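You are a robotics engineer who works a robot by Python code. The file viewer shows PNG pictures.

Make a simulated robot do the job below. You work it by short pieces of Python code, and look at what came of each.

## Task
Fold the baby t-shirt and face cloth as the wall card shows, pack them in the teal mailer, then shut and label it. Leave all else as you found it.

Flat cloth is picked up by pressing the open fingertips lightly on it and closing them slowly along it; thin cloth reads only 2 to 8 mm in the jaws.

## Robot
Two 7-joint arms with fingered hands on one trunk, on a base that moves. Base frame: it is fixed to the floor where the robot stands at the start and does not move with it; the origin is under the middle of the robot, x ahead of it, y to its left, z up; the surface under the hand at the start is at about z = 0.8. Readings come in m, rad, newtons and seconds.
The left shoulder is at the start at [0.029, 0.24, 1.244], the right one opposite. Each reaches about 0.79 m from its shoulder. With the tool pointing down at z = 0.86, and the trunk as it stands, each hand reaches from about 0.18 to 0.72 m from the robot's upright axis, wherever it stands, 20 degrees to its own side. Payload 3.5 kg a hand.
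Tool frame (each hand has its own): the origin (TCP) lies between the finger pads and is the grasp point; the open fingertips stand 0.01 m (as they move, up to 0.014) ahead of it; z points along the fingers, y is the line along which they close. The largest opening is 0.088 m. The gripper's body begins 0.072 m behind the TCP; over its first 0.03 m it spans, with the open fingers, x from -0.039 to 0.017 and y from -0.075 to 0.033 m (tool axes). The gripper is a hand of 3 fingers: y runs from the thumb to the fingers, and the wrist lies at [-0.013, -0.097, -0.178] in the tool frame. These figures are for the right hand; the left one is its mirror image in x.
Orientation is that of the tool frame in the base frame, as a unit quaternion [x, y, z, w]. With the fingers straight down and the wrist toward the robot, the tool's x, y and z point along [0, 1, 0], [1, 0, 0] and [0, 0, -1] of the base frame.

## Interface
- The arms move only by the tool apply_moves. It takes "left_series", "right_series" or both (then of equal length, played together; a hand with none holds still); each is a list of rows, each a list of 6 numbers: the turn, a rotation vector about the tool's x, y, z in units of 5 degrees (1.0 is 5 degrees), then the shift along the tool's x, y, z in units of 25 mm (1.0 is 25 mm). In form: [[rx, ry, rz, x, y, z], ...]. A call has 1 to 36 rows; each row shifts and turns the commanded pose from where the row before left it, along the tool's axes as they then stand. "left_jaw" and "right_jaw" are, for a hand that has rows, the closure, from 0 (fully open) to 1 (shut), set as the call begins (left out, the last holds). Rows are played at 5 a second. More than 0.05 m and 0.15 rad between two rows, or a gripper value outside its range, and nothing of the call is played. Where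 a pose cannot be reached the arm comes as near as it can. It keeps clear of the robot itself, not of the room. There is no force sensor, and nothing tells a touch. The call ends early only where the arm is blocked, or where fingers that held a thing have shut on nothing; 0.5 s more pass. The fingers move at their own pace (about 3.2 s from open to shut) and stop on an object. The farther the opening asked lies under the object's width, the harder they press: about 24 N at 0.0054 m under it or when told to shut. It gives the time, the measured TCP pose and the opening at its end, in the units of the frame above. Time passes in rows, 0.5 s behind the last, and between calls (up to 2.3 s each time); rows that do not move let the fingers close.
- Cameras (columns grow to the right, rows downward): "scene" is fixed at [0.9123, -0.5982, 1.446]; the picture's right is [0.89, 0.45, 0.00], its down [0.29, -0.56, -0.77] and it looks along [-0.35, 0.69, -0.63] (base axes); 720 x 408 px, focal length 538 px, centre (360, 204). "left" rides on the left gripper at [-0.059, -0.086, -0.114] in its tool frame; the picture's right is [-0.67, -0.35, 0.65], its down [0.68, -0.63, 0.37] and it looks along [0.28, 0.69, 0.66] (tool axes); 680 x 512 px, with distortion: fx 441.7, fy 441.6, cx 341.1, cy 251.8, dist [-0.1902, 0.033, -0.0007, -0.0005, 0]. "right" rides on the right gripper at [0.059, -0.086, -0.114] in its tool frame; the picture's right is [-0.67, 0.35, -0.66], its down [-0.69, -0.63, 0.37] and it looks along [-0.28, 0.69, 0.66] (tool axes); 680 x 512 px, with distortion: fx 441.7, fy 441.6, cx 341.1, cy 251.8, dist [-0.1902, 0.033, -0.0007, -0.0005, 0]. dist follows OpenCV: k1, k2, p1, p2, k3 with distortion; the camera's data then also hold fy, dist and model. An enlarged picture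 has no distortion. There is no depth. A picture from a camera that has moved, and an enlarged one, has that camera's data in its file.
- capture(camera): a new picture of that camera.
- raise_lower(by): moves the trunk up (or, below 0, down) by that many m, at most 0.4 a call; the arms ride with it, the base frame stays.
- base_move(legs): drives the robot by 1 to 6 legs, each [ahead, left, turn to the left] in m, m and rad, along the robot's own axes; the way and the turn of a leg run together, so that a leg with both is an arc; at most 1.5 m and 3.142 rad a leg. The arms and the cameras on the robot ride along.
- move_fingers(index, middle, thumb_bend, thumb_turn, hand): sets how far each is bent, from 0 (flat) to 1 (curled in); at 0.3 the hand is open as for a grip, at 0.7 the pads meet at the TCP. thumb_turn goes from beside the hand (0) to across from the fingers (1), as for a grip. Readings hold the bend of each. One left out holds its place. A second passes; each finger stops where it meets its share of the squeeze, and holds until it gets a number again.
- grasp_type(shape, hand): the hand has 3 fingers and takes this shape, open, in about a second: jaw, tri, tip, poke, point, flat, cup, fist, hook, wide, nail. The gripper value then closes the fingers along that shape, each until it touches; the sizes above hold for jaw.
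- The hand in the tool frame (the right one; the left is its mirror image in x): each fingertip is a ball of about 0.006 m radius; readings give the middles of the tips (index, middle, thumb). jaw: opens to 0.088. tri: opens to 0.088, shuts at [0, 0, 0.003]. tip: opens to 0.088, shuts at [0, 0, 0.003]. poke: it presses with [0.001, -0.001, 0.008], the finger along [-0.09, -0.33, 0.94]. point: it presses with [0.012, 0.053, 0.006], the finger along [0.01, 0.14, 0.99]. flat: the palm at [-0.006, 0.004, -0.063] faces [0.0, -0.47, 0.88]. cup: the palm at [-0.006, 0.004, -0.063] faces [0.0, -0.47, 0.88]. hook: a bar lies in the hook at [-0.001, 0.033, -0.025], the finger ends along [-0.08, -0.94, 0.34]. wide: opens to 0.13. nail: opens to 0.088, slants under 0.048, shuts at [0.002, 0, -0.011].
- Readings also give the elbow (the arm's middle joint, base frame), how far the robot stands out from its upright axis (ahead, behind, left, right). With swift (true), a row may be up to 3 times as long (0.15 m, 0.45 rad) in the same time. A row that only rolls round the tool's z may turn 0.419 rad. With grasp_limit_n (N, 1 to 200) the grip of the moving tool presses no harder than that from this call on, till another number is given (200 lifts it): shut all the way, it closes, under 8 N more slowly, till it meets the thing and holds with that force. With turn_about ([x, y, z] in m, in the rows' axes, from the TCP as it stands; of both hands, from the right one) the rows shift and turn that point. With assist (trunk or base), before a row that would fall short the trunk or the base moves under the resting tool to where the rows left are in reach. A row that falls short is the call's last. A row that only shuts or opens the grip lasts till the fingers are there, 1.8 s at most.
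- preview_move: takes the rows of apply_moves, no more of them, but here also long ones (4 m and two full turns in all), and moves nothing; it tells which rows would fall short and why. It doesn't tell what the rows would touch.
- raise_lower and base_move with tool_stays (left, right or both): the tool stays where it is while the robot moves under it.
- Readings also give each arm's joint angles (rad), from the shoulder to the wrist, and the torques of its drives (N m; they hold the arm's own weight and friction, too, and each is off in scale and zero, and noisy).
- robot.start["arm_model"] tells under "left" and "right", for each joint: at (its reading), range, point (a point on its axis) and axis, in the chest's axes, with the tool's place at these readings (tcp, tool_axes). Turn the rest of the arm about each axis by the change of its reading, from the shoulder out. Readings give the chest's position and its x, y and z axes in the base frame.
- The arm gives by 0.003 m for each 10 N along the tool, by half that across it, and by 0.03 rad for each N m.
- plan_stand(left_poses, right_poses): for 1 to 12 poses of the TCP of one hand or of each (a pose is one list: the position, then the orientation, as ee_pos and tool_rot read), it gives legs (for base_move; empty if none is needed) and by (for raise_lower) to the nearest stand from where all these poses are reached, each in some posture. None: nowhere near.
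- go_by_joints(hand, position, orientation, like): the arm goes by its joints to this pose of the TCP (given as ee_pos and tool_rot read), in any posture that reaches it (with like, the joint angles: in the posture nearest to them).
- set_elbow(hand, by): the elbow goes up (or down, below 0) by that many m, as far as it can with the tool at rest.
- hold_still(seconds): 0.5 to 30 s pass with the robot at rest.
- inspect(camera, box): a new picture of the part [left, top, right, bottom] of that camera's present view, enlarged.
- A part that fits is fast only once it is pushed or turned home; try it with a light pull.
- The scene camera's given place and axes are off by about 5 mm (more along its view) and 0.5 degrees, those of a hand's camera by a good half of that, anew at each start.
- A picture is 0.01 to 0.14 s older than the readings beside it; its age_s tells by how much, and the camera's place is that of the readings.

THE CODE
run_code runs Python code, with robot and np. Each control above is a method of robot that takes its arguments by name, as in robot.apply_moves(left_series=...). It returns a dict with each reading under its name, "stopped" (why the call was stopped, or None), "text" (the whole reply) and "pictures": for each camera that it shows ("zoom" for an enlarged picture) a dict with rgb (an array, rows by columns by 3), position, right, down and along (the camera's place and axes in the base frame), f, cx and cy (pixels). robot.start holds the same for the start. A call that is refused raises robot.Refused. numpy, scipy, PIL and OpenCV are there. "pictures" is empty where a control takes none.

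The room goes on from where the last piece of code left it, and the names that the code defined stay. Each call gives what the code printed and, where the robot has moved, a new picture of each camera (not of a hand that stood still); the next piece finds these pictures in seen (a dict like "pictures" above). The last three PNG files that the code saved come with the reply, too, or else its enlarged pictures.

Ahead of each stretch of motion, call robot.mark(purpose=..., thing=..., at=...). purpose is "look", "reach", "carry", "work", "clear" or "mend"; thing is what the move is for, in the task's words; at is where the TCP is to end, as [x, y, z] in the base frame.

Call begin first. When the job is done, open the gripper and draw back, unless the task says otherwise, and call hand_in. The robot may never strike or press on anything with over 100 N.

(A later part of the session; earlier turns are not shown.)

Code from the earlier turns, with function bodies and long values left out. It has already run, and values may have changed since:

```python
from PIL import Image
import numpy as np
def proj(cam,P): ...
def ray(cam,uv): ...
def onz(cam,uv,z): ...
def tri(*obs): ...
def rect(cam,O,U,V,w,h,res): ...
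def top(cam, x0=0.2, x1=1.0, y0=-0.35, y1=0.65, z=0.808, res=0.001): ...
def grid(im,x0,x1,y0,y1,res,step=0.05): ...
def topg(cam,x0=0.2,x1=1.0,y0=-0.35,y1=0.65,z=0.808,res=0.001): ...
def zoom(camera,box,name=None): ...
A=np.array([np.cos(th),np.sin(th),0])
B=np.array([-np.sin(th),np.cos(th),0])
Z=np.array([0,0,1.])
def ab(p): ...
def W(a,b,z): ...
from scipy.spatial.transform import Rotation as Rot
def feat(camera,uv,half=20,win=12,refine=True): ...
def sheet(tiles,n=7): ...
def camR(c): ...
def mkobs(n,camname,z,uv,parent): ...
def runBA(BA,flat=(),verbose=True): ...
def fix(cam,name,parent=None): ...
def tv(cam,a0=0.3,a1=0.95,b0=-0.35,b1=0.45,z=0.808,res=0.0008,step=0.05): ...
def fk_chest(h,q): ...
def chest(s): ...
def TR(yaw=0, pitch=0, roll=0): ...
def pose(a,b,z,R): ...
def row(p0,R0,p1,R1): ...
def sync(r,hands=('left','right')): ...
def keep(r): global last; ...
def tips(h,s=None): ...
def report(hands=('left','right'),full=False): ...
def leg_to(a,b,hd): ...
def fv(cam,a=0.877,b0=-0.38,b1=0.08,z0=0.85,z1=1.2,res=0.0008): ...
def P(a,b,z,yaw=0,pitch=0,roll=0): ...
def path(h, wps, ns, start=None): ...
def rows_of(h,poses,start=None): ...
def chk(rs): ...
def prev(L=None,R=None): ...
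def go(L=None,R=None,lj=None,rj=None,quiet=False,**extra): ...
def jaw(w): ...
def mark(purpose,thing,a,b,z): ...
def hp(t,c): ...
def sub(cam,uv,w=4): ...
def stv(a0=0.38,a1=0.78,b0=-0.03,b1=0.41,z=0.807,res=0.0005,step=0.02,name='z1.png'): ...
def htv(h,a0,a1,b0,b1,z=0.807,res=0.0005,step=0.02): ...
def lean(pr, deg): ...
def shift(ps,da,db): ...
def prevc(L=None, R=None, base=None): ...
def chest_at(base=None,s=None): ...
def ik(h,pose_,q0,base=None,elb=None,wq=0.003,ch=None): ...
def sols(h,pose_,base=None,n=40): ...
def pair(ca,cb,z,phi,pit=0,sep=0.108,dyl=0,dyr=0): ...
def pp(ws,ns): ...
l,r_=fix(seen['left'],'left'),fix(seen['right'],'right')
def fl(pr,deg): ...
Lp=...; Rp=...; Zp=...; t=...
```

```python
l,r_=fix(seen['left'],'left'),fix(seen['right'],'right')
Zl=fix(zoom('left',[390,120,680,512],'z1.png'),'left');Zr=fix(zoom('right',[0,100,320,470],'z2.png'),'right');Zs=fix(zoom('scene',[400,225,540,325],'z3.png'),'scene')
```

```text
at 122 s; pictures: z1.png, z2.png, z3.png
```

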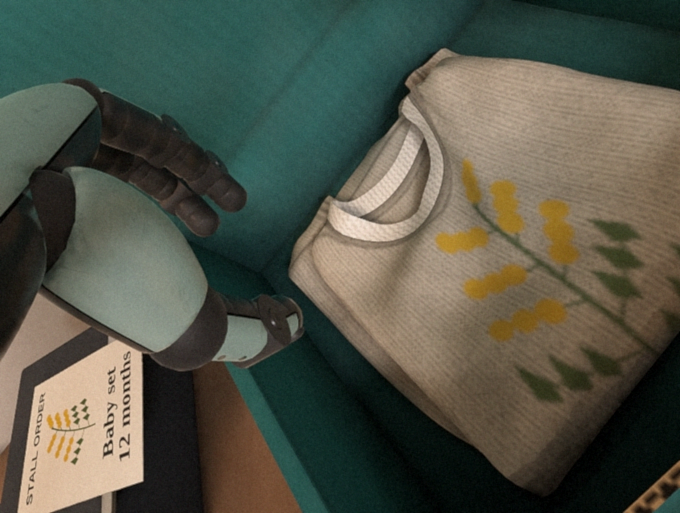

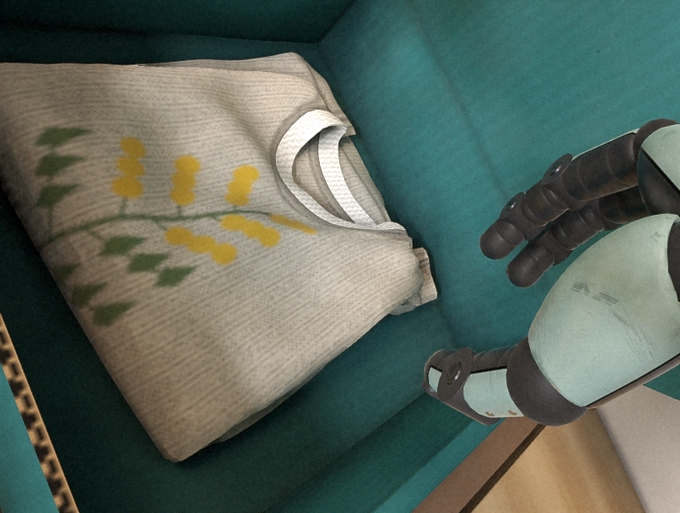

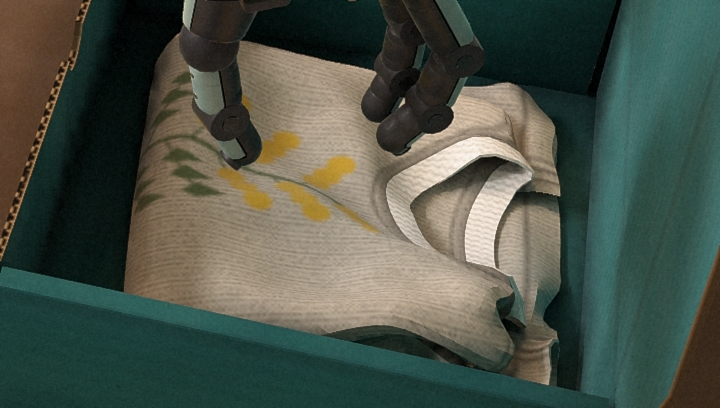

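```python
for n,obs in [('hem L corner',((Zl,(290,273)),(Zr,(297,53)),(Zs,(520,86)))),
 ('hem L flap end',((Zl,(330,196)),(Zr,(355,133)),(Zs,(560,194)))),
 ('hem R corner',((Zl,(444,48)),(Zr,(437,297)),(Zs,(557,384)))),
 ('collar L tip',((Zl,(334,203)),(Zr,(346,123)),(Zs,(531,170)))),
 ('leaf tip',((Zl,(466,160)),(Zr,(318,233)),(Zs,(378,233)))),
 ('stem',((Zl,(660,353)),(Zr,(42,243)))),
 ('fold L',((Zl,(545,493)),(Zs,(172,42)))),
 ('fold R',((Zr,(178,460)),(Zs,(125,292)))),
 ('box back-left floor',((Zl,(263,275)),(Zr,(320,45)),(Zs,(588,96)))),
 ('green leaf',((Zl,(585,225)),(Zr,(198,267)),(Zs,(224,193))))]:
    p,e=tri(*obs);print(n,ab(p),e)
for z in (0.812,0.82): print([ab(onz(Zs,uv,z)) for uv in [(125,285),(135,190),(150,90),(560,260),(557,340)]])
```

```text
hem L corner [ 0.8412 -0.0589  0.8197] [0.0004, 0.0009, 0.001]
hem L flap end [ 0.8616 -0.1101  0.814 ] [0.0004, 0.0007, 0.0009]
hem R corner [ 0.8616 -0.2201  0.8242] [0.0023, 0.0046, 0.0062]
collar L tip [ 0.8488 -0.1086  0.823 ] [0.0011, 0.0007, 0.0005]
leaf tip [ 0.7959 -0.1683  0.8322] [0.0009, 0.0013, 0.0006]
stem [ 0.7011 -0.1443  0.8201] [0.0002, 0.0002]
fold L [ 0.6975 -0.082   0.8272] [0.0034, 0.0034]
fold R [ 0.7106 -0.2311  0.8407] [0.002, 0.002]
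box back-left floor [ 0.8709 -0.0404  0.8051] [0.0021, 0.0025, 0.0007]
green leaf [ 0.7381 -0.1685  0.8362] [0.0018, 0.0023, 0.001]
[array([ 0.708 , -0.2017,  0.812 ]), array([ 0.7014, -0.1525,  0.812 ]), array([ 0.6956, -0.0951,  0.812 ]), array([ 0.8646, -0.1422,  0.812 ]), array([ 0.8661, -0.1823,  0.812 ])]
[array([ 0.709 , -0.2087,  0.82  ]), array([ 0.7025, -0.1601,  0.82  ]), array([ 0.6967, -0.1034,  0.82  ]), array([ 0.8636, -0.1499,  0.82  ]), array([ 0.8651, -0.1896,  0.82  ])]
at 122 s; pictures: none, as the robot has not moved
```

```python
Lp=path('left',[P(0.68,-0.04,0.945,-12,3),P(0.58,-0.05,0.92,-15,0)],[5,6])
Rp=path('right',[P(0.745,-0.195,0.925,60,2),P(0.731,-0.157,0.875,93,-3),P(0.731,-0.157,0.832,94,-3),P(0.708,-0.157,0.831,87,-3)],[5,5,4,6])
Lp+=[Lp[-1]]*(len(Rp)-len(Lp))
t=prevc(Lp,Rp)
if 'every row' in t:
    mark('work','baby t-shirt',*ab(Rp[-1][0]))
    r=go(Lp,Rp,lj=jaw(0.034),rj=jaw(0.075))
    Zs=fix(zoom('scene',[390,215,540,325],'z3.png'),'scene')
```

```text
None every row is in reach
Traceback (most recent call last):
  File "code69", line 8, in <module>
    r=go(Lp,Rp,lj=jaw(0.034),rj=jaw(0.075))
  File "code16", line 39, in go
    r=keep(robot.apply_moves(**kw))
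           ~~~~~~~~~~~~~~~~~^^^^^^
Refused: row 7 steps farther than a row can; nothing moved
at 122 s; pictures: scene
```

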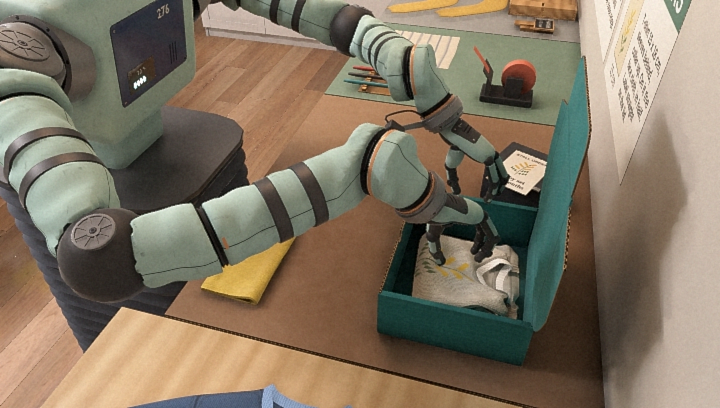

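```python
Lp=path('left',[P(0.68,-0.04,0.945,-12,3),P(0.58,-0.05,0.92,-15,0)],[5,6])
Rp=path('right',[P(0.745,-0.195,0.925,60,2),P(0.731,-0.157,0.875,92,-3),P(0.731,-0.157,0.832,94,-3),P(0.708,-0.157,0.831,87,-3)],[5,6,4,6])
Lp+=[Lp[-1]]*(len(Rp)-len(Lp))
print(chk(rows_of('right',Rp)))
t=prevc(Lp,Rp)
if 'every row' in t:
    mark('work','baby t-shirt',*ab(Rp[-1][0]))
    r=go(Lp,Rp,lj=jaw(0.034),rj=jaw(0.075))
    Zs=fix(zoom('scene',[390,215,540,325],'z3.png'),'scene')
```

```text
(0.014, 0.13)
None every row is in reach
["left joints allow a turn about the tool's z of: [2.793, -0.698]", "right joints allow a turn about the tool's z of: [1.92, -0.698]"]
t 127.0 stopped None
left tcp [ 0.58   -0.0499  0.92  ] err [0.     0.0001 0.    ] rot err [-0.2  0.  -0.1] w 0.0348 bend [0.55, 0.55, 0.54, 1.0] elbow [0.4662 0.2632 1.021 ]
   tips [[0.6006, -0.0609, 0.9171], [0.6048, -0.0469, 0.9164], [0.5582, -0.0438, 0.9175]] tool [[-0.0053, 0.0227, 0.003], [0.0093, 0.0232, 0.0037], [0.0003, -0.0227, 0.0024]]
right tcp [ 0.7081 -0.1576  0.8327] err [ 0.0001 -0.0006  0.0017] rot err [ 0.1 -0.4  0.2] w 0.0744 bend [0.36, 0.36, 0.36, 0.98] elbow [ 0.4656 -0.3935  1.027 ]
   tips [[0.7047, -0.1146, 0.8273], [0.7203, -0.115, 0.8281], [0.7052, -0.2029, 0.8329]] tool [[0.0058, 0.043, 0.003], [-0.0098, 0.0434, 0.0023], [0.0004, -0.0453, 0.0023]]
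at 127 s; pictures: scene, right, left, z3.png
```

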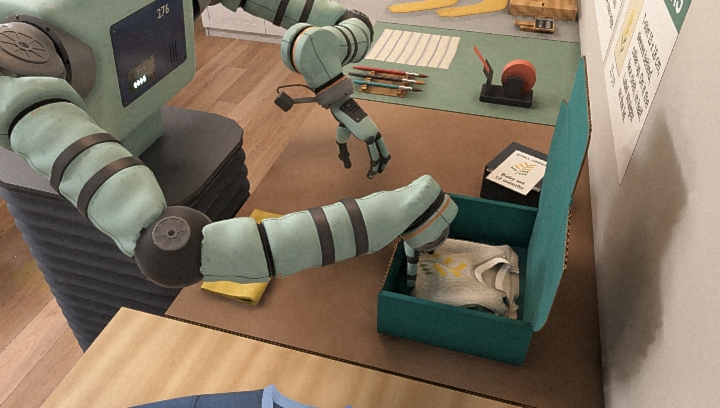

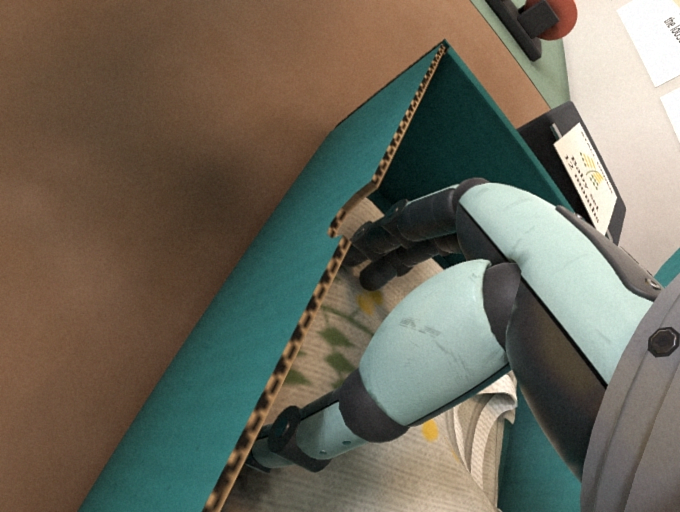

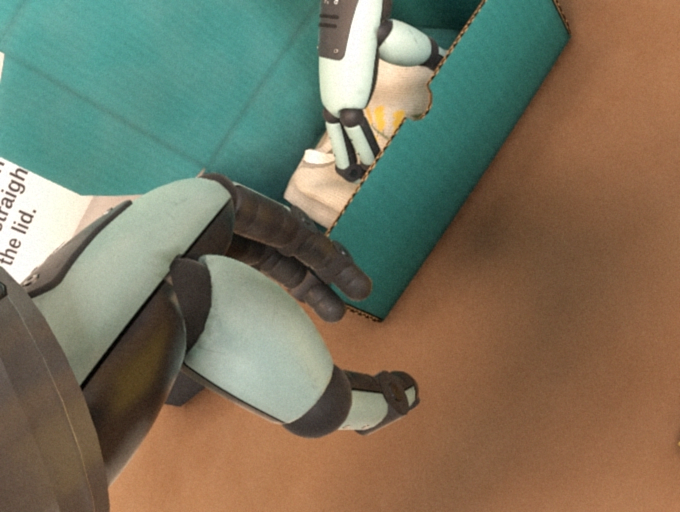

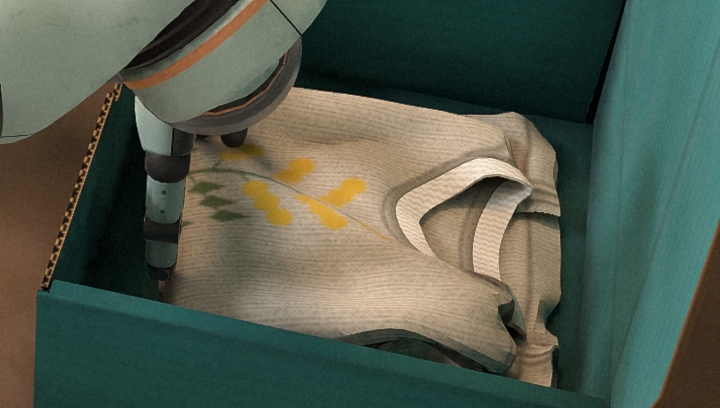

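```python
print('hem',ab(onz(Zs,(561,270),0.812)),'collar tip',ab(onz(Zs,(531,186),0.823)),'leaf tip',ab(onz(Zs,(388,238),0.83)),'fold',ab(onz(Zs,(164,302),0.816)))
zoom('scene',[395,255,455,305],'z1.png')
```

```text
hem [ 0.8647 -0.1401  0.812 ] collar tip [ 0.8478 -0.1052  0.823 ] leaf tip [ 0.7925 -0.16    0.83  ] fold [ 0.7089 -0.2083  0.816 ]
at 127 s; pictures: z1.png
```

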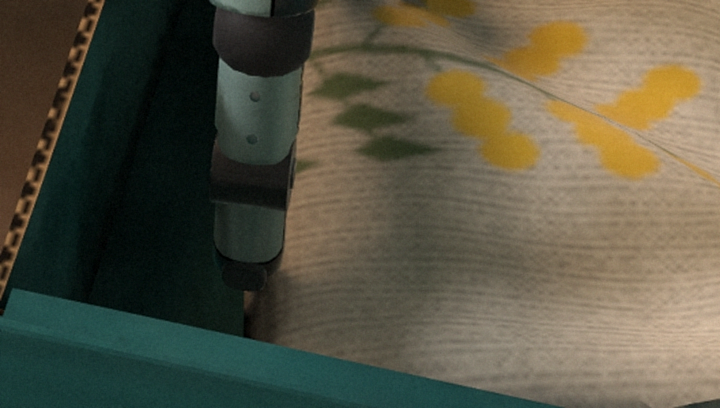

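```python
Rp=path('right',[P(0.722,-0.16,0.875,86,-2),P(0.71,-0.185,0.925,72,0),P(0.58,-0.235,0.92,38),P(0.47,-0.25,0.85,20)],[3,3,6,6])
Lp=path('left',[P(0.56,-0.055,0.915,-16),P(0.52,-0.085,0.895,-18),P(0.47,-0.112,0.85,-20)],[6,6,6])
tail_L=[P(0.469,-0.116,0.81,-20),P(0.46,-0.116,0.81,-20),P(0.50,-0.11,0.90,-20),P(0.62,-0.09,0.99,-20),P(0.74,-0.09,0.98,-20),P(0.80,-0.09,0.85,-20,8)]
tail_R=[P(0.469,-0.246,0.81,20),P(0.46,-0.246,0.81,20),P(0.50,-0.24,0.90,20),P(0.62,-0.22,0.99,20),P(0.74,-0.22,0.98,20),P(0.80,-0.22,0.85,20,8)]
print(chk(rows_of('right',Rp)))
t=prevc(Lp+tail_L,Rp+tail_R)
```

```text
(0.028, 0.11)
None right hand would fall short: row 16, 17, 18, 21, 22 (row 16: joint 4 at its end (1 is at the shoulder); short by 0.004 m and 0.0 rad; another posture of the arm reaches the last pose; with assist the robot looks for a place from which the rows are in reach)
at 127 s; pictures: scene
```

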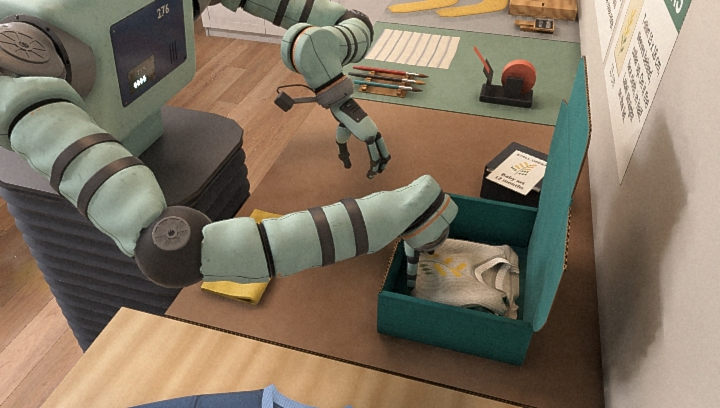

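```python
Rp=path('right',[P(0.722,-0.16,0.875,86,-2),P(0.71,-0.185,0.925,72,0),P(0.59,-0.235,0.915,38,-4),P(0.485,-0.246,0.84,20,-8)],[3,3,6,6])
Lp=path('left',[P(0.56,-0.055,0.915,-16),P(0.53,-0.085,0.89,-18,-2),P(0.485,-0.116,0.84,-20,-8)],[6,6,6])
tail_L=[P(0.469,-0.116,0.81,-20,-2),P(0.46,-0.116,0.81,-20,-2),P(0.52,-0.11,0.87,-20,-5),P(0.62,-0.09,0.98,-20),P(0.74,-0.09,0.98,-20),P(0.80,-0.09,0.85,-20,8)]
tail_R=[P(0.469,-0.246,0.81,20,-2),P(0.46,-0.246,0.81,20,-2),P(0.52,-0.24,0.87,20,-5),P(0.62,-0.22,0.98,20),P(0.74,-0.22,0.98,20),P(0.80,-0.22,0.85,20,8)]
t=prevc(Lp+tail_L,Rp+tail_R)
if 'every row' in t:
    mark('reach','face cloth',*ab(Rp[-1][0]))
    r=go(Lp,Rp,lj=jaw(0.032),rj=jaw(0.032));report(full=True)
    Zs=fix(zoom('scene',[390,215,540,325],'z3.png'),'scene')
    Image.fromarray(np.hstack([htv('left',0.36,0.52,-0.2,-0.05,0.808,0.0004),htv('right',0.36,0.52,-0.31,-0.16,0.808,0.0004)])).save('z2.png')
```

```text
None every row is in reach
["left joints allow a turn about the tool's z of: [3.142, -0.524]", "right joints allow a turn about the tool's z of: [0.698, -4.189]"]
t 131.6 stopped None
left tcp [ 0.4859 -0.1171  0.8396] err [ 0.0009 -0.0011 -0.0004] rot err [-0.1  0.2 -0. ] w 0.0334 bend [0.55, 0.55, 0.55, 1.0] elbow [0.4505 0.2    0.974 ]
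   tips [[0.5042, -0.1296, 0.8339], [0.5094, -0.1163, 0.8339], [0.4646, -0.1091, 0.8403]] tool [[-0.0055, 0.022, 0.0027], [0.0088, 0.0223, 0.0027], [0.0003, -0.0227, 0.0024]]
right tcp [ 0.4851 -0.2472  0.8406] err [ 0.0001 -0.0012  0.0006] rot err [-0.3 -0.  -0.2] w 0.0326 bend [0.55, 0.56, 0.55, 1.0] elbow [ 0.336  -0.5568  1.059 ]
   tips [[0.5033, -0.2353, 0.834], [0.5084, -0.249, 0.8354], [0.4633, -0.2552, 0.8411]] tool [[0.0049, 0.0219, 0.0037], [-0.0097, 0.0217, 0.0023], [0.0001, -0.0231, 0.0026]]
t 131.6 stopped None
left tcp [ 0.4859 -0.1171  0.8396] err [ 0.0009 -0.0011 -0.0004] rot err [-0.1  0.2 -0. ] w 0.0334 bend [0.55, 0.55, 0.55, 1.0] elbow [0.4505 0.2    0.974 ]
   tips [[0.5042, -0.1296, 0.8339], [0.5094, -0.1163, 0.8339], [0.4646, -0.1091, 0.8403]] tool [[-0.0055, 0.022, 0.0027], [0.0088, 0.0223, 0.0027], [0.0003, -0.0227, 0.0024]]
   q [1.065, 0.333, -1.197, 2.049, 1.236, -2.135, 2.049] tau [10.13, 0.03, 4.96, 2.2, -0.33, -0.06, 0.05]
right tcp [ 0.4851 -0.2472  0.8406] err [ 0.0001 -0.0012  0.0006] rot err [-0.3 -0.  -0.2] w 0.0326 bend [0.55, 0.56, 0.55, 1.0] elbow [ 0.336  -0.5568  1.059 ]
   tips [[0.5033, -0.2353, 0.834], [0.5084, -0.249, 0.8354], [0.4633, -0.2552, 0.8411]] tool [[0.0049, 0.0219, 0.0037], [-0.0097, 0.0217, 0.0023], [0.0001, -0.0231, 0.0026]]
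   q [0.75, 1.225, -1.0, 2.475, 1.08, -1.503, 1.536] tau [6.63, 5.94, 4.03, 1.76, -0.2, 0.09, 0.05]
base [ 0.1294 -0.0635  0.    ] 10.3705360918679 chest [ 0.1485 -0.063   1.1444] [[0.9731, 0.1776, -0.1465], [-0.1794, 0.9838, 0.0011], [0.1443, 0.0252, 0.9892]] [0.41, 0.26, 0.32, 0.56] [-0.221, 0.234]
at 132 s; pictures: scene, right, left, z3.png, z2.png
```

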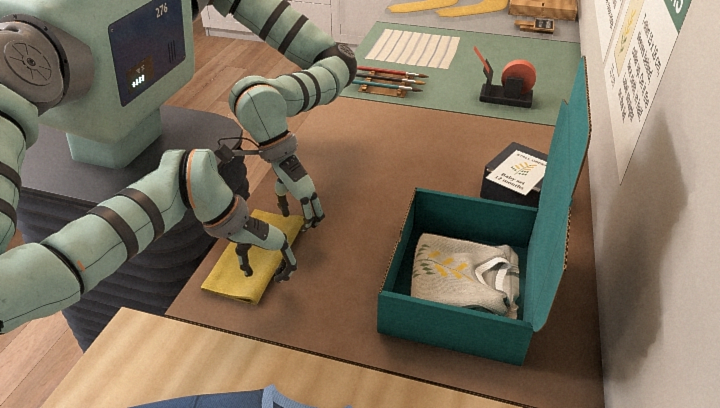

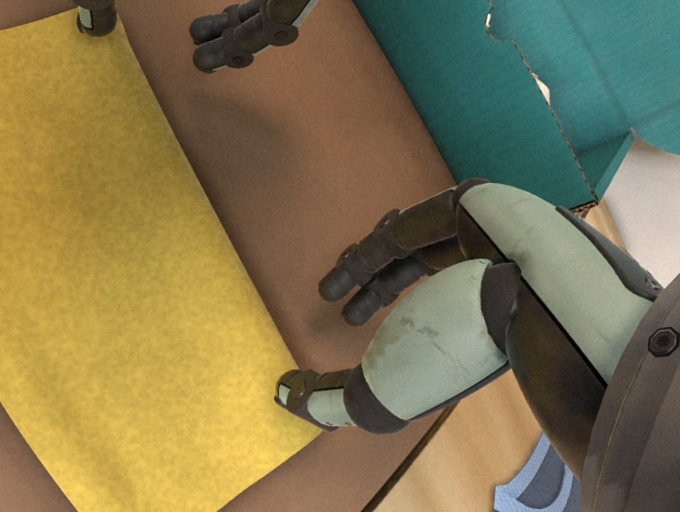

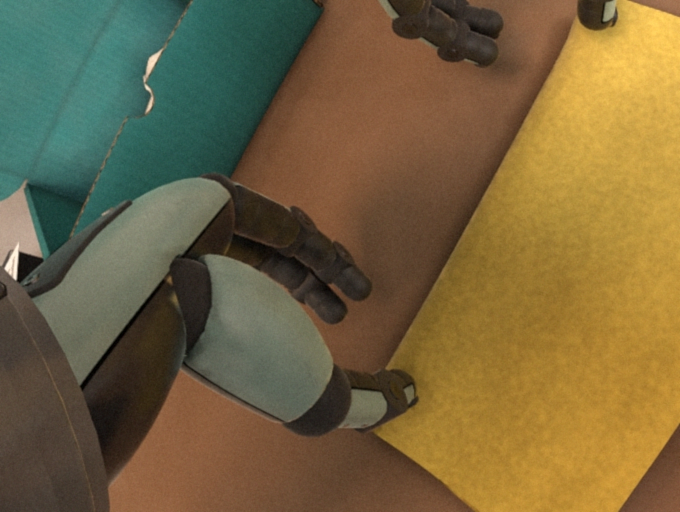

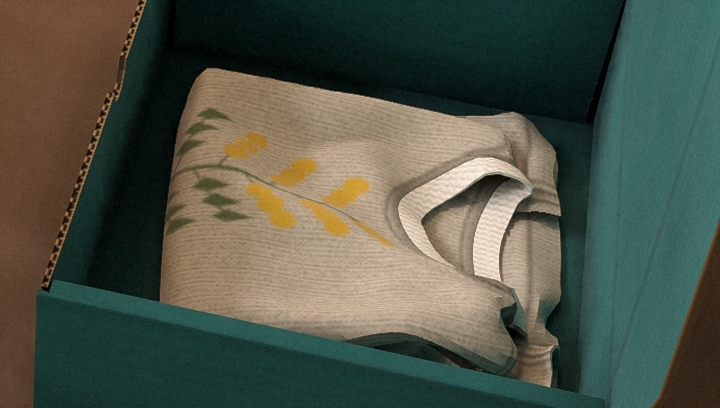

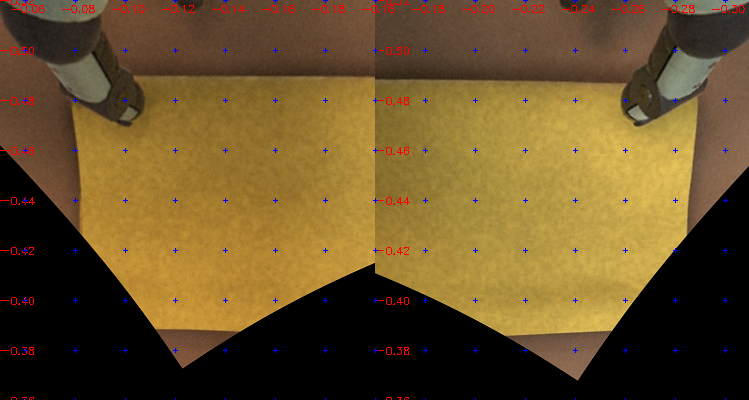

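```python
mark('reach','face cloth',0.472,-0.246,0.809)
Lp=path('left',[P(0.474,-0.116,0.824,-20,-4),P(0.473,-0.116,0.809,-20,-2)],[2,3])
Rp=path('right',[P(0.473,-0.246,0.824,20,-4),P(0.472,-0.246,0.809,20,-2)],[2,3])
r=go(Lp,Rp)
Lp=path('left',[P(0.4625,-0.112,0.809,-20,-2)],[6]);Lp+=[Lp[-1]]*2
Rp=path('right',[P(0.4615,-0.25,0.809,20,-2)],[6]);Rp+=[Rp[-1]]*2
t=prevc(Lp,Rp)
if 'every row' in t:
    r=go(Lp,Rp,lj=1,rj=1,grasp_limit_n=13)
    zoom('scene',[180,190,380,330],'z3.png')
```

```text
["left joints allow a turn about the tool's z of: [5.585, -0.524]", "right joints allow a turn about the tool's z of: [1.222, -5.236]"]
t 133.1 stopped None
left tcp [ 0.4723 -0.1167  0.8116] err [-0.0007 -0.0007  0.0026] rot err [-0.  -0.   0.1] w 0.0336 bend [0.55, 0.55, 0.55, 1.0] elbow [0.4347 0.2079 0.954 ]
   tips [[0.491, -0.1294, 0.8082], [0.4962, -0.116, 0.8081], [0.4516, -0.109, 0.8109]] tool [[-0.0055, 0.022, 0.0027], [0.0088, 0.0223, 0.0027], [0.0001, -0.022, 0.0015]]
right tcp [ 0.4711 -0.2463  0.8122] err [-0.0009 -0.0003  0.0032] rot err [ 0.  -0.1 -0.2] w 0.0331 bend [0.55, 0.56, 0.54, 1.0] elbow [ 0.3078 -0.5608  1.035 ]
   tips [[0.4898, -0.2342, 0.8077], [0.4947, -0.2479, 0.8091], [0.4504, -0.2545, 0.8107]] tool [[0.0049, 0.0219, 0.0037], [-0.0097, 0.0217, 0.0023], [-0.0006, -0.0222, 0.0023]]
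None every row is in reach
["left joints allow a turn about the tool's z of: [5.585, -0.524]", "right joints allow a turn about the tool's z of: [1.222, -5.236]"]
t 135.2 stopped None
left tcp [ 0.4627 -0.1141  0.8128] err [ 0.0002 -0.0021  0.0038] rot err [-0.3 -0.1  0.1] w 0.0 bend [0.66, 0.7, 0.66, 1.0] elbow [0.4309 0.2097 0.949 ]
   tips [[0.4656, -0.1204, 0.8085], [0.4688, -0.1058, 0.8091], [0.4515, -0.1097, 0.8108]] tool [[-0.0049, 0.005, 0.0042], [0.0099, 0.003, 0.0036], [0.0003, -0.012, 0.0024]]
right tcp [ 0.4615 -0.2503  0.8129] err [-0.     -0.0003  0.0039] rot err [ 0.  -0.1 -0.3] w 0.0024 bend [0.7, 0.7, 0.65, 1.0] elbow [ 0.2812 -0.562   1.014 ]
   tips [[0.4633, -0.2432, 0.8091], [0.4679, -0.2566, 0.8082], [0.4501, -0.2542, 0.8107]] tool [[0.0061, 0.0043, 0.0036], [-0.0081, 0.004, 0.0046], [0.0003, -0.0119, 0.0026]]
at 135 s; pictures: scene, right, left, z3.png
```

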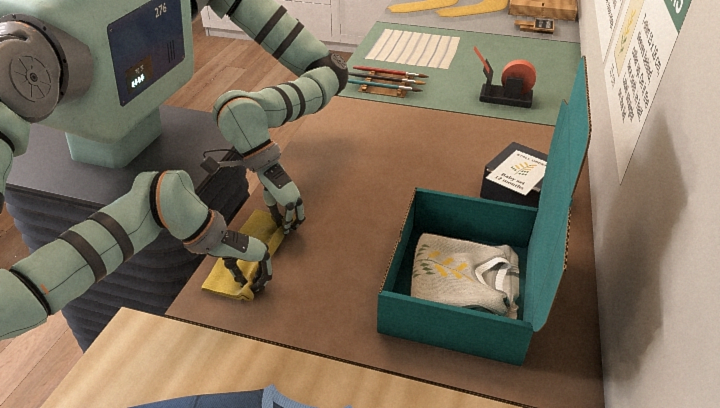

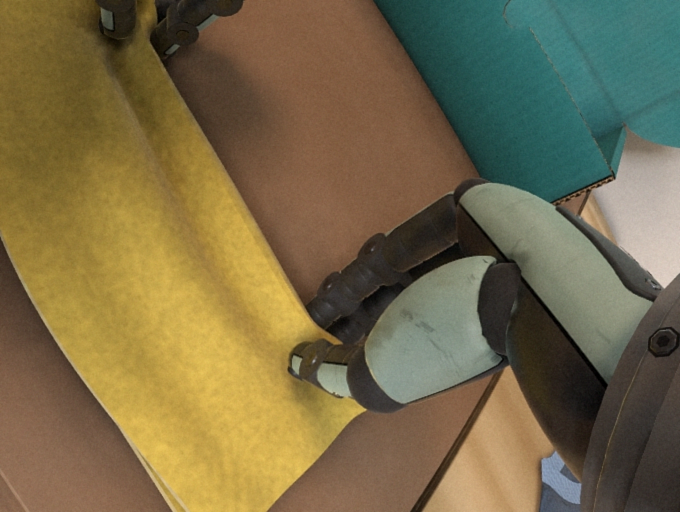

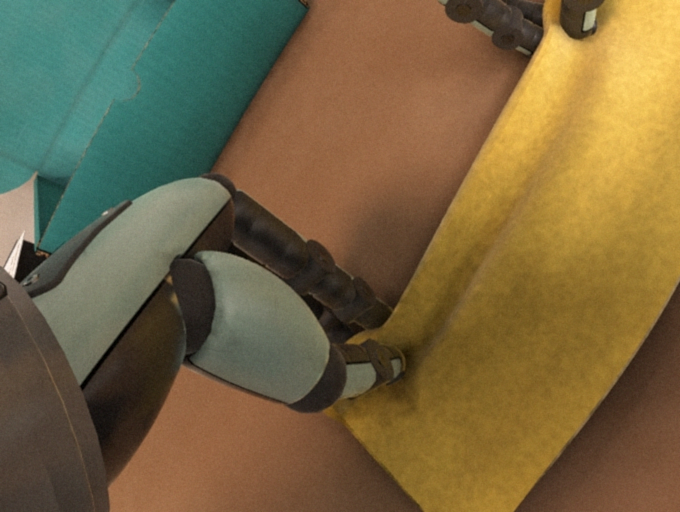

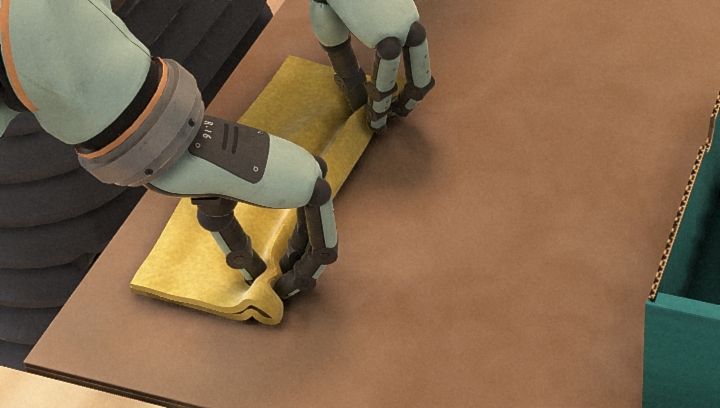

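```python
def both(a,db,z,pit,yw=20): return P(a,-0.113+db,z,-yw,pit),P(a,-0.250+db,z,yw,pit)
ws=[both(0.515,0.005,0.865,-6),both(0.61,0.018,0.965,-3),both(0.70,0.027,0.985,0),both(0.752,0.028,0.955,2)]
Lp,Rp=pp(ws,[4,5,4,4])
t=prevc(Lp,Rp)
if 'every row' in t:
    mark('carry','face cloth',*ab(Rp[-1][0]))
    r=go(Lp,Rp);report(full=True)
    Zs=fix(zoom('scene',[350,150,580,360],'z3.png'),'scene')
```

```text
None every row is in reach
["left joints allow a turn about the tool's z of: [1.396, -1.396]", "right joints allow a turn about the tool's z of: [1.571, -1.571]"]
t 139.3 stopped None
left tcp [ 0.7519 -0.0867  0.9555] err [-0.0001 -0.0017  0.0005] rot err [ 0.2 -0.   0.3] w 0.0 bend [0.68, 0.71, 0.67, 1.0] elbow [0.4954 0.1897 1.063 ]
   tips [[0.7553, -0.0917, 0.9521], [0.757, -0.0775, 0.9529], [0.7407, -0.0834, 0.9528]] tool [[-0.0036, 0.0048, 0.0036], [0.0103, 0.0015, 0.0026], [-0.0008, -0.0117, 0.0023]]
right tcp [ 0.7514 -0.2217  0.9553] err [-0.0006  0.0003  0.0003] rot err [-0.  -0.  -0.3] w 0.0017 bend [0.7, 0.7, 0.65, 1.0] elbow [ 0.4494 -0.4597  1.07  ]
   tips [[0.7541, -0.2137, 0.9522], [0.7578, -0.228, 0.9512], [0.7402, -0.2235, 0.9533]] tool [[0.0066, 0.0052, 0.0033], [-0.0081, 0.0037, 0.0042], [0.0022, -0.0112, 0.0016]]
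t 139.3 stopped None
left tcp [ 0.7519 -0.0867  0.9555] err [-0.0001 -0.0017  0.0005] rot err [ 0.2 -0.   0.3] w 0.0 bend [0.68, 0.71, 0.67, 1.0] elbow [0.4954 0.1897 1.063 ]
   tips [[0.7553, -0.0917, 0.9521], [0.757, -0.0775, 0.9529], [0.7407, -0.0834, 0.9528]] tool [[-0.0036, 0.0048, 0.0036], [0.0103, 0.0015, 0.0026], [-0.0008, -0.0117, 0.0023]]
   q [1.346, 0.377, -0.819, 1.339, 1.171, -1.59, 1.159] tau [14.21, 4.41, 5.13, 1.29, -0.61, -0.29, 0.0]
right tcp [ 0.7514 -0.2217  0.9553] err [-0.0006  0.0003  0.0003] rot err [-0.  -0.  -0.3] w 0.0017 bend [0.7, 0.7, 0.65, 1.0] elbow [ 0.4494 -0.4597  1.07  ]
   tips [[0.7541, -0.2137, 0.9522], [0.7578, -0.228, 0.9512], [0.7402, -0.2235, 0.9533]] tool [[0.0066, 0.0052, 0.0033], [-0.0081, 0.0037, 0.0042], [0.0022, -0.0112, 0.0016]]
   q [1.162, 0.852, -0.75, 1.599, 1.372, -1.445, 0.929] tau [12.64, 7.01, 6.09, 0.9, -0.55, -0.17, -0.04]
base [ 0.1294 -0.0635  0.    ] 10.3705360918679 chest [ 0.1508 -0.0625  1.1434] [[0.9727, 0.1775, -0.1493], [-0.1794, 0.9838, 0.0007], [0.147, 0.0261, 0.9888]] [0.66, 0.26, 0.32, 0.48] [-0.221, 0.234]
at 139 s; pictures: scene, right, left, z3.png
```

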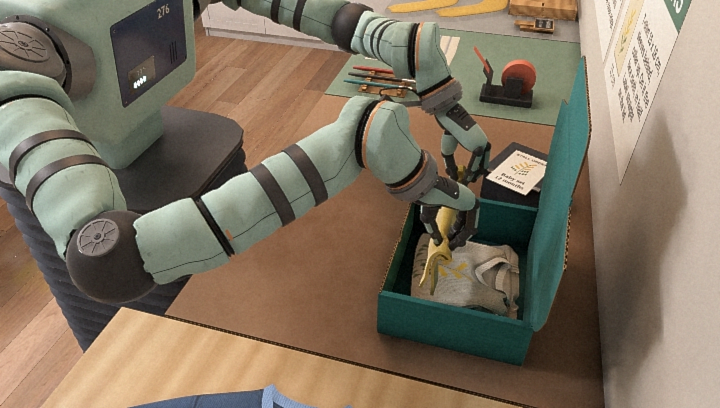

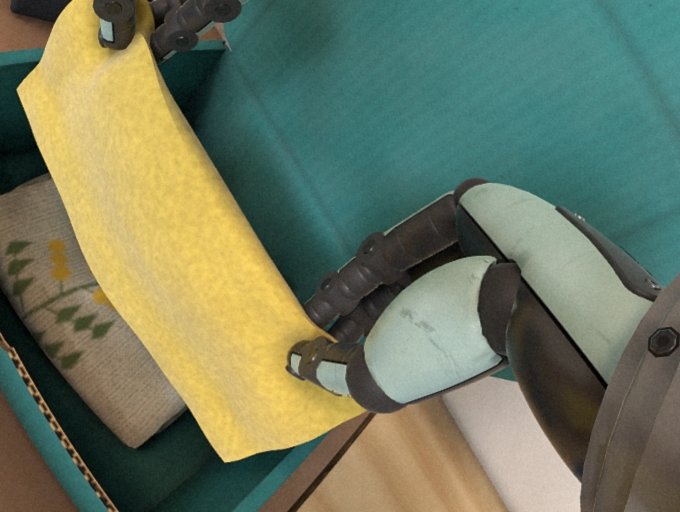

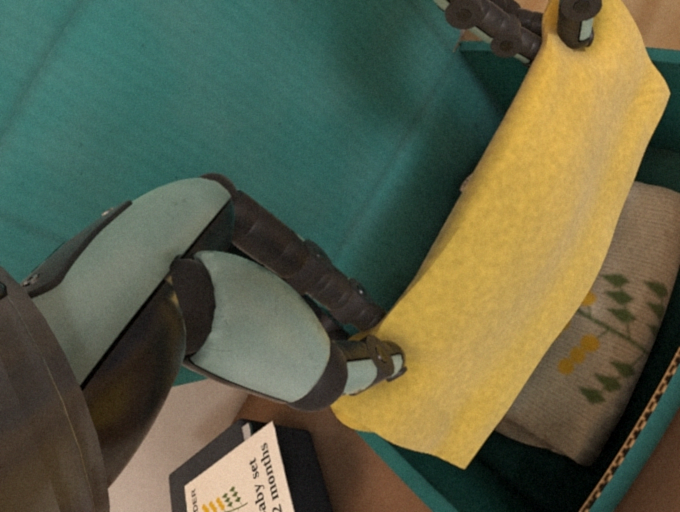

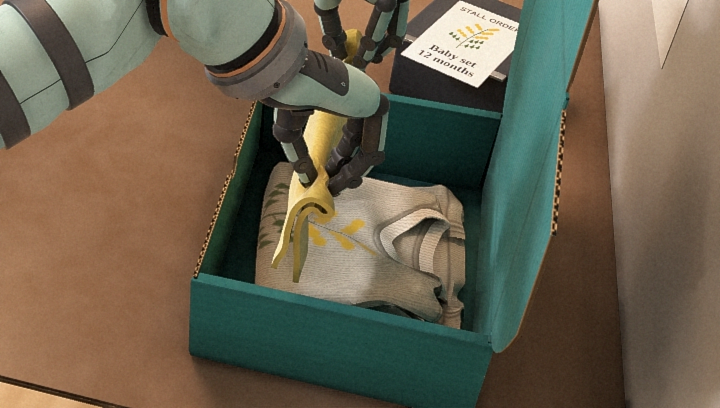

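```python
l,r_=fix(seen['left'],'left'),fix(seen['right'],'right')
print(ab(tri((l,(466,469)),(r_,(17,91)))[0]),ab(tri((l,(671,93)),(r_,(226,462)))[0]))
ws=[both(0.735,0.029,0.925,0),both(0.752,0.029,0.892,2),both(0.775,0.029,0.868,4),both(0.792,0.029,0.849,6)]
Lp,Rp=pp(ws,[3,3,3,3])
t=prevc(Lp,Rp)
if 'every row' in t:
    mark('carry','face cloth',*ab(Rp[-1][0]))
    r=go(Lp,Rp)
    Zs=fix(zoom('scene',[350,150,580,360],'z3.png'),'scene')
```

```text
[ 0.7241 -0.0535  0.8821] [ 0.7253 -0.254   0.8831]
None every row is in reach
["left joints allow a turn about the tool's z of: [0.873, -1.047]", "right joints allow a turn about the tool's z of: [1.745, -1.047]"]
t 143.3 stopped None
left tcp [ 0.7923 -0.0852  0.849 ] err [ 0.0003 -0.0012  0.    ] rot err [0.2 0.2 0.2] w 0.0 bend [0.67, 0.71, 0.67, 1.0] elbow [0.4816 0.1699 1.024 ]
   tips [[0.7959, -0.0904, 0.8459], [0.7975, -0.0755, 0.8452], [0.7814, -0.082, 0.8455]] tool [[-0.0036, 0.0048, 0.0036], [0.0109, 0.0011, 0.004], [-0.0008, -0.0117, 0.0023]]
right tcp [ 0.7922 -0.2206  0.8495] err [0.0002 0.0004 0.0005] rot err [-0.2  0.1 -0.1] w 0.0017 bend [0.7, 0.7, 0.65, 1.0] elbow [ 0.443 -0.428  1.014]
   tips [[0.7951, -0.2125, 0.8468], [0.7992, -0.2265, 0.8456], [0.7811, -0.2223, 0.8467]] tool [[0.0066, 0.0052, 0.0033], [-0.0079, 0.0041, 0.0044], [0.0022, -0.0112, 0.0016]]
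at 143 s; pictures: scene, right, left, z3.png
```

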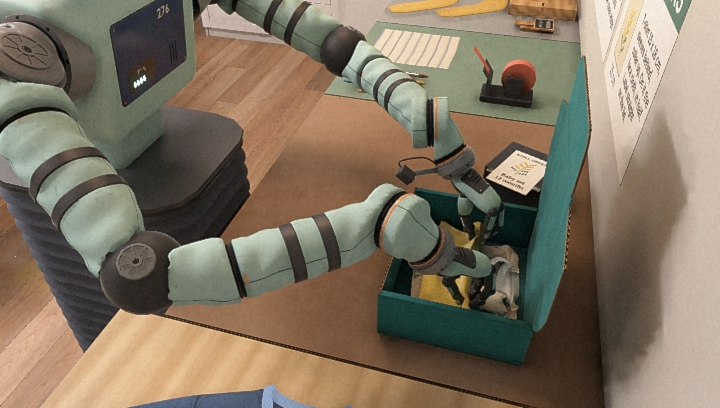

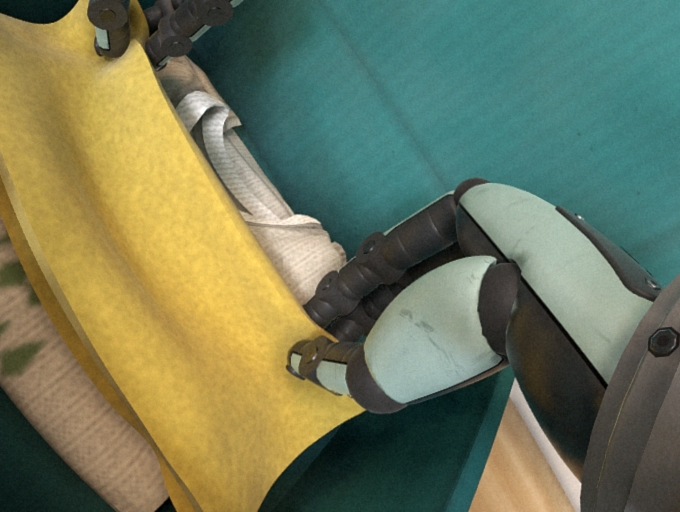

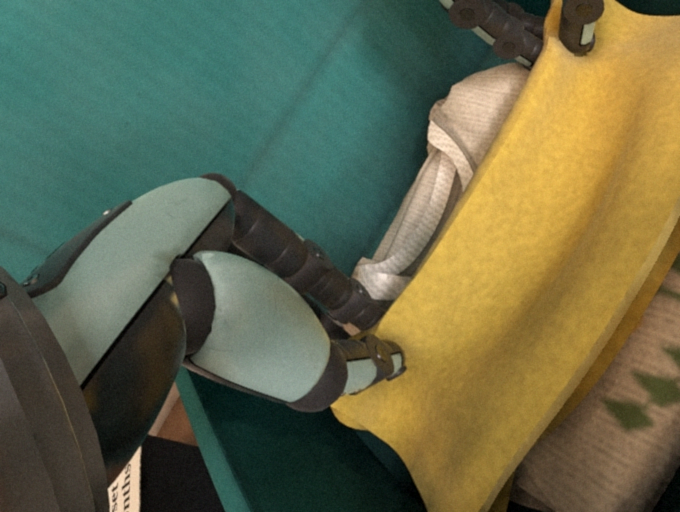

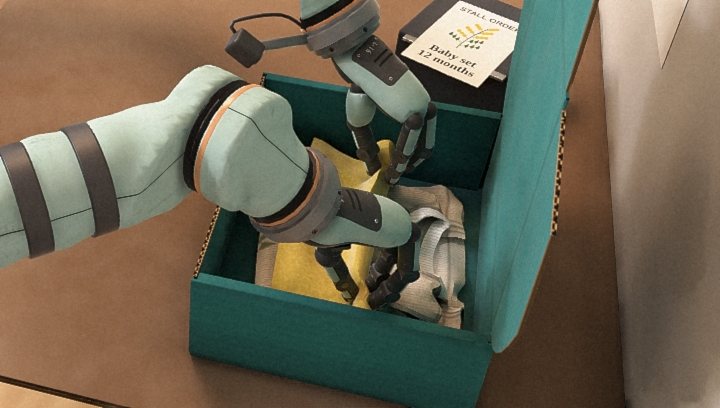

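```python
def HS(h,a,b,z,psi,tilt=0):
    s=1 if h=='left' else -1;ps=np.radians(psi)
    zt=np.sin(ps)*A-s*np.cos(ps)*B;yt=np.cos(ps)*A+s*np.sin(ps)*B
    t=np.radians(tilt);zt=zt*np.cos(t)-Z*np.sin(t)
    return (W(a,b,z),np.c_[np.cross(yt,zt),yt,zt])
HA,HZ=0.877,0.888;CB={'left':-0.042,'right':-0.2645}
def flap_pt(h,psi,phi,r=0.058,up=0.152):
    s=1 if h=='left' else -1;ps,ph=np.radians(psi),np.radians(phi)
    f=r*np.sin(ps)
    return HA-f*np.cos(ph)-up*np.sin(ph),CB[h]+s*r*np.cos(ps),HZ+up*np.cos(ph)-f*np.sin(ph)
def FL(h,psi,phi,ph_,tilt,**k): return HS(h,*flap_pt(h,psi,phi,**k),ph_,tilt)
rel=[both(0.802,0.029,0.853,6),both(0.802,0.029,0.885,6),both(0.775,0.029,0.95,8)]
Lp,Rp=pp(rel,[5,2,3])
for tilt in (10,25):
    L2=path('left',[HS('left',0.79,0.03,1.02,55,50),HS('left',0.84,0.075,1.04,30,tilt),HS('left',0.877,0.066,1.04,22,tilt)],[7,6,4],start=Lp[-1])
    R2=path('right',[HS('right',0.79,-0.336,1.02,55,50),HS('right',0.84,-0.381,1.04,30,tilt),HS('right',0.877,-0.372,1.04,22,tilt)],[7,6,4],start=Rp[-1])
    print(chk(rows_of('left',L2,Lp[-1])),chk(rows_of('right',R2,Rp[-1])))
    seq=[(0,0,22,tilt),(45,0,50,tilt),(100,3,70,tilt),(100,25,70,tilt),(95,48,70,10)]
    t=prevc([Lp[-1]]+L2+[FL('left',*s) for s in seq],[Rp[-1]]+R2+[FL('right',*s) for s in seq])
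```

```text
(0.023, 0.262) (0.024, 0.262)
None every row is in reach
(0.023, 0.268) (0.024, 0.267)
None every row is in reach
at 143 s; pictures: scene
```

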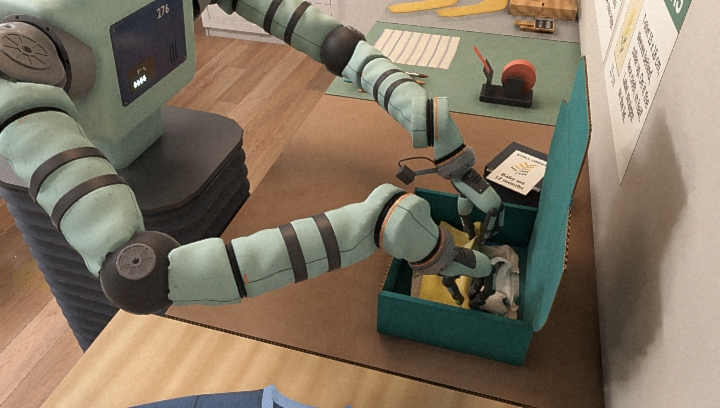

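```python
mark('clear','face cloth',*ab(Rp[-1][0]))
r=go(Lp,Rp,lj=jaw(0.04),rj=jaw(0.04))
Zs=fix(zoom('scene',[380,200,560,335],'z3.png'),'scene')
Image.fromarray(np.hstack([htv('left',0.66,0.9,-0.28,-0.03,0.838,0.0005),htv('right',0.66,0.9,-0.28,-0.03,0.838,0.0005)])).save('z2.png')
```

```text
["left joints allow a turn about the tool's z of: [1.222, -1.396]", "right joints allow a turn about the tool's z of: [2.094, -1.571]"]
t 146.3 stopped None
left tcp [ 0.7747 -0.0846  0.9506] err [-0.0003 -0.0006  0.0006] rot err [0.1 0.1 0.2] w 0.0403 bend [0.52, 0.52, 0.52, 1.0] elbow [0.4918 0.1924 1.052 ]
   tips [[0.7979, -0.0986, 0.9514], [0.8025, -0.0848, 0.9512], [0.7499, -0.0761, 0.945]] tool [[-0.0051, 0.0264, 0.0028], [0.0094, 0.0259, 0.003], [-0.0005, -0.0268, 0.0019]]
right tcp [ 0.774  -0.2215  0.9514] err [-0.001  -0.0005  0.0014] rot err [-0.1 -0.1 -0. ] w 0.0401 bend [0.52, 0.52, 0.51, 1.0] elbow [ 0.4462 -0.455   1.054 ]
   tips [[0.7971, -0.2075, 0.9521], [0.8017, -0.2212, 0.9516], [0.7489, -0.2306, 0.9461]] tool [[0.0052, 0.0263, 0.003], [-0.0092, 0.0259, 0.0035], [0.0, -0.0272, 0.0015]]
at 146 s; pictures: scene, right, left, z3.png, z2.png
```

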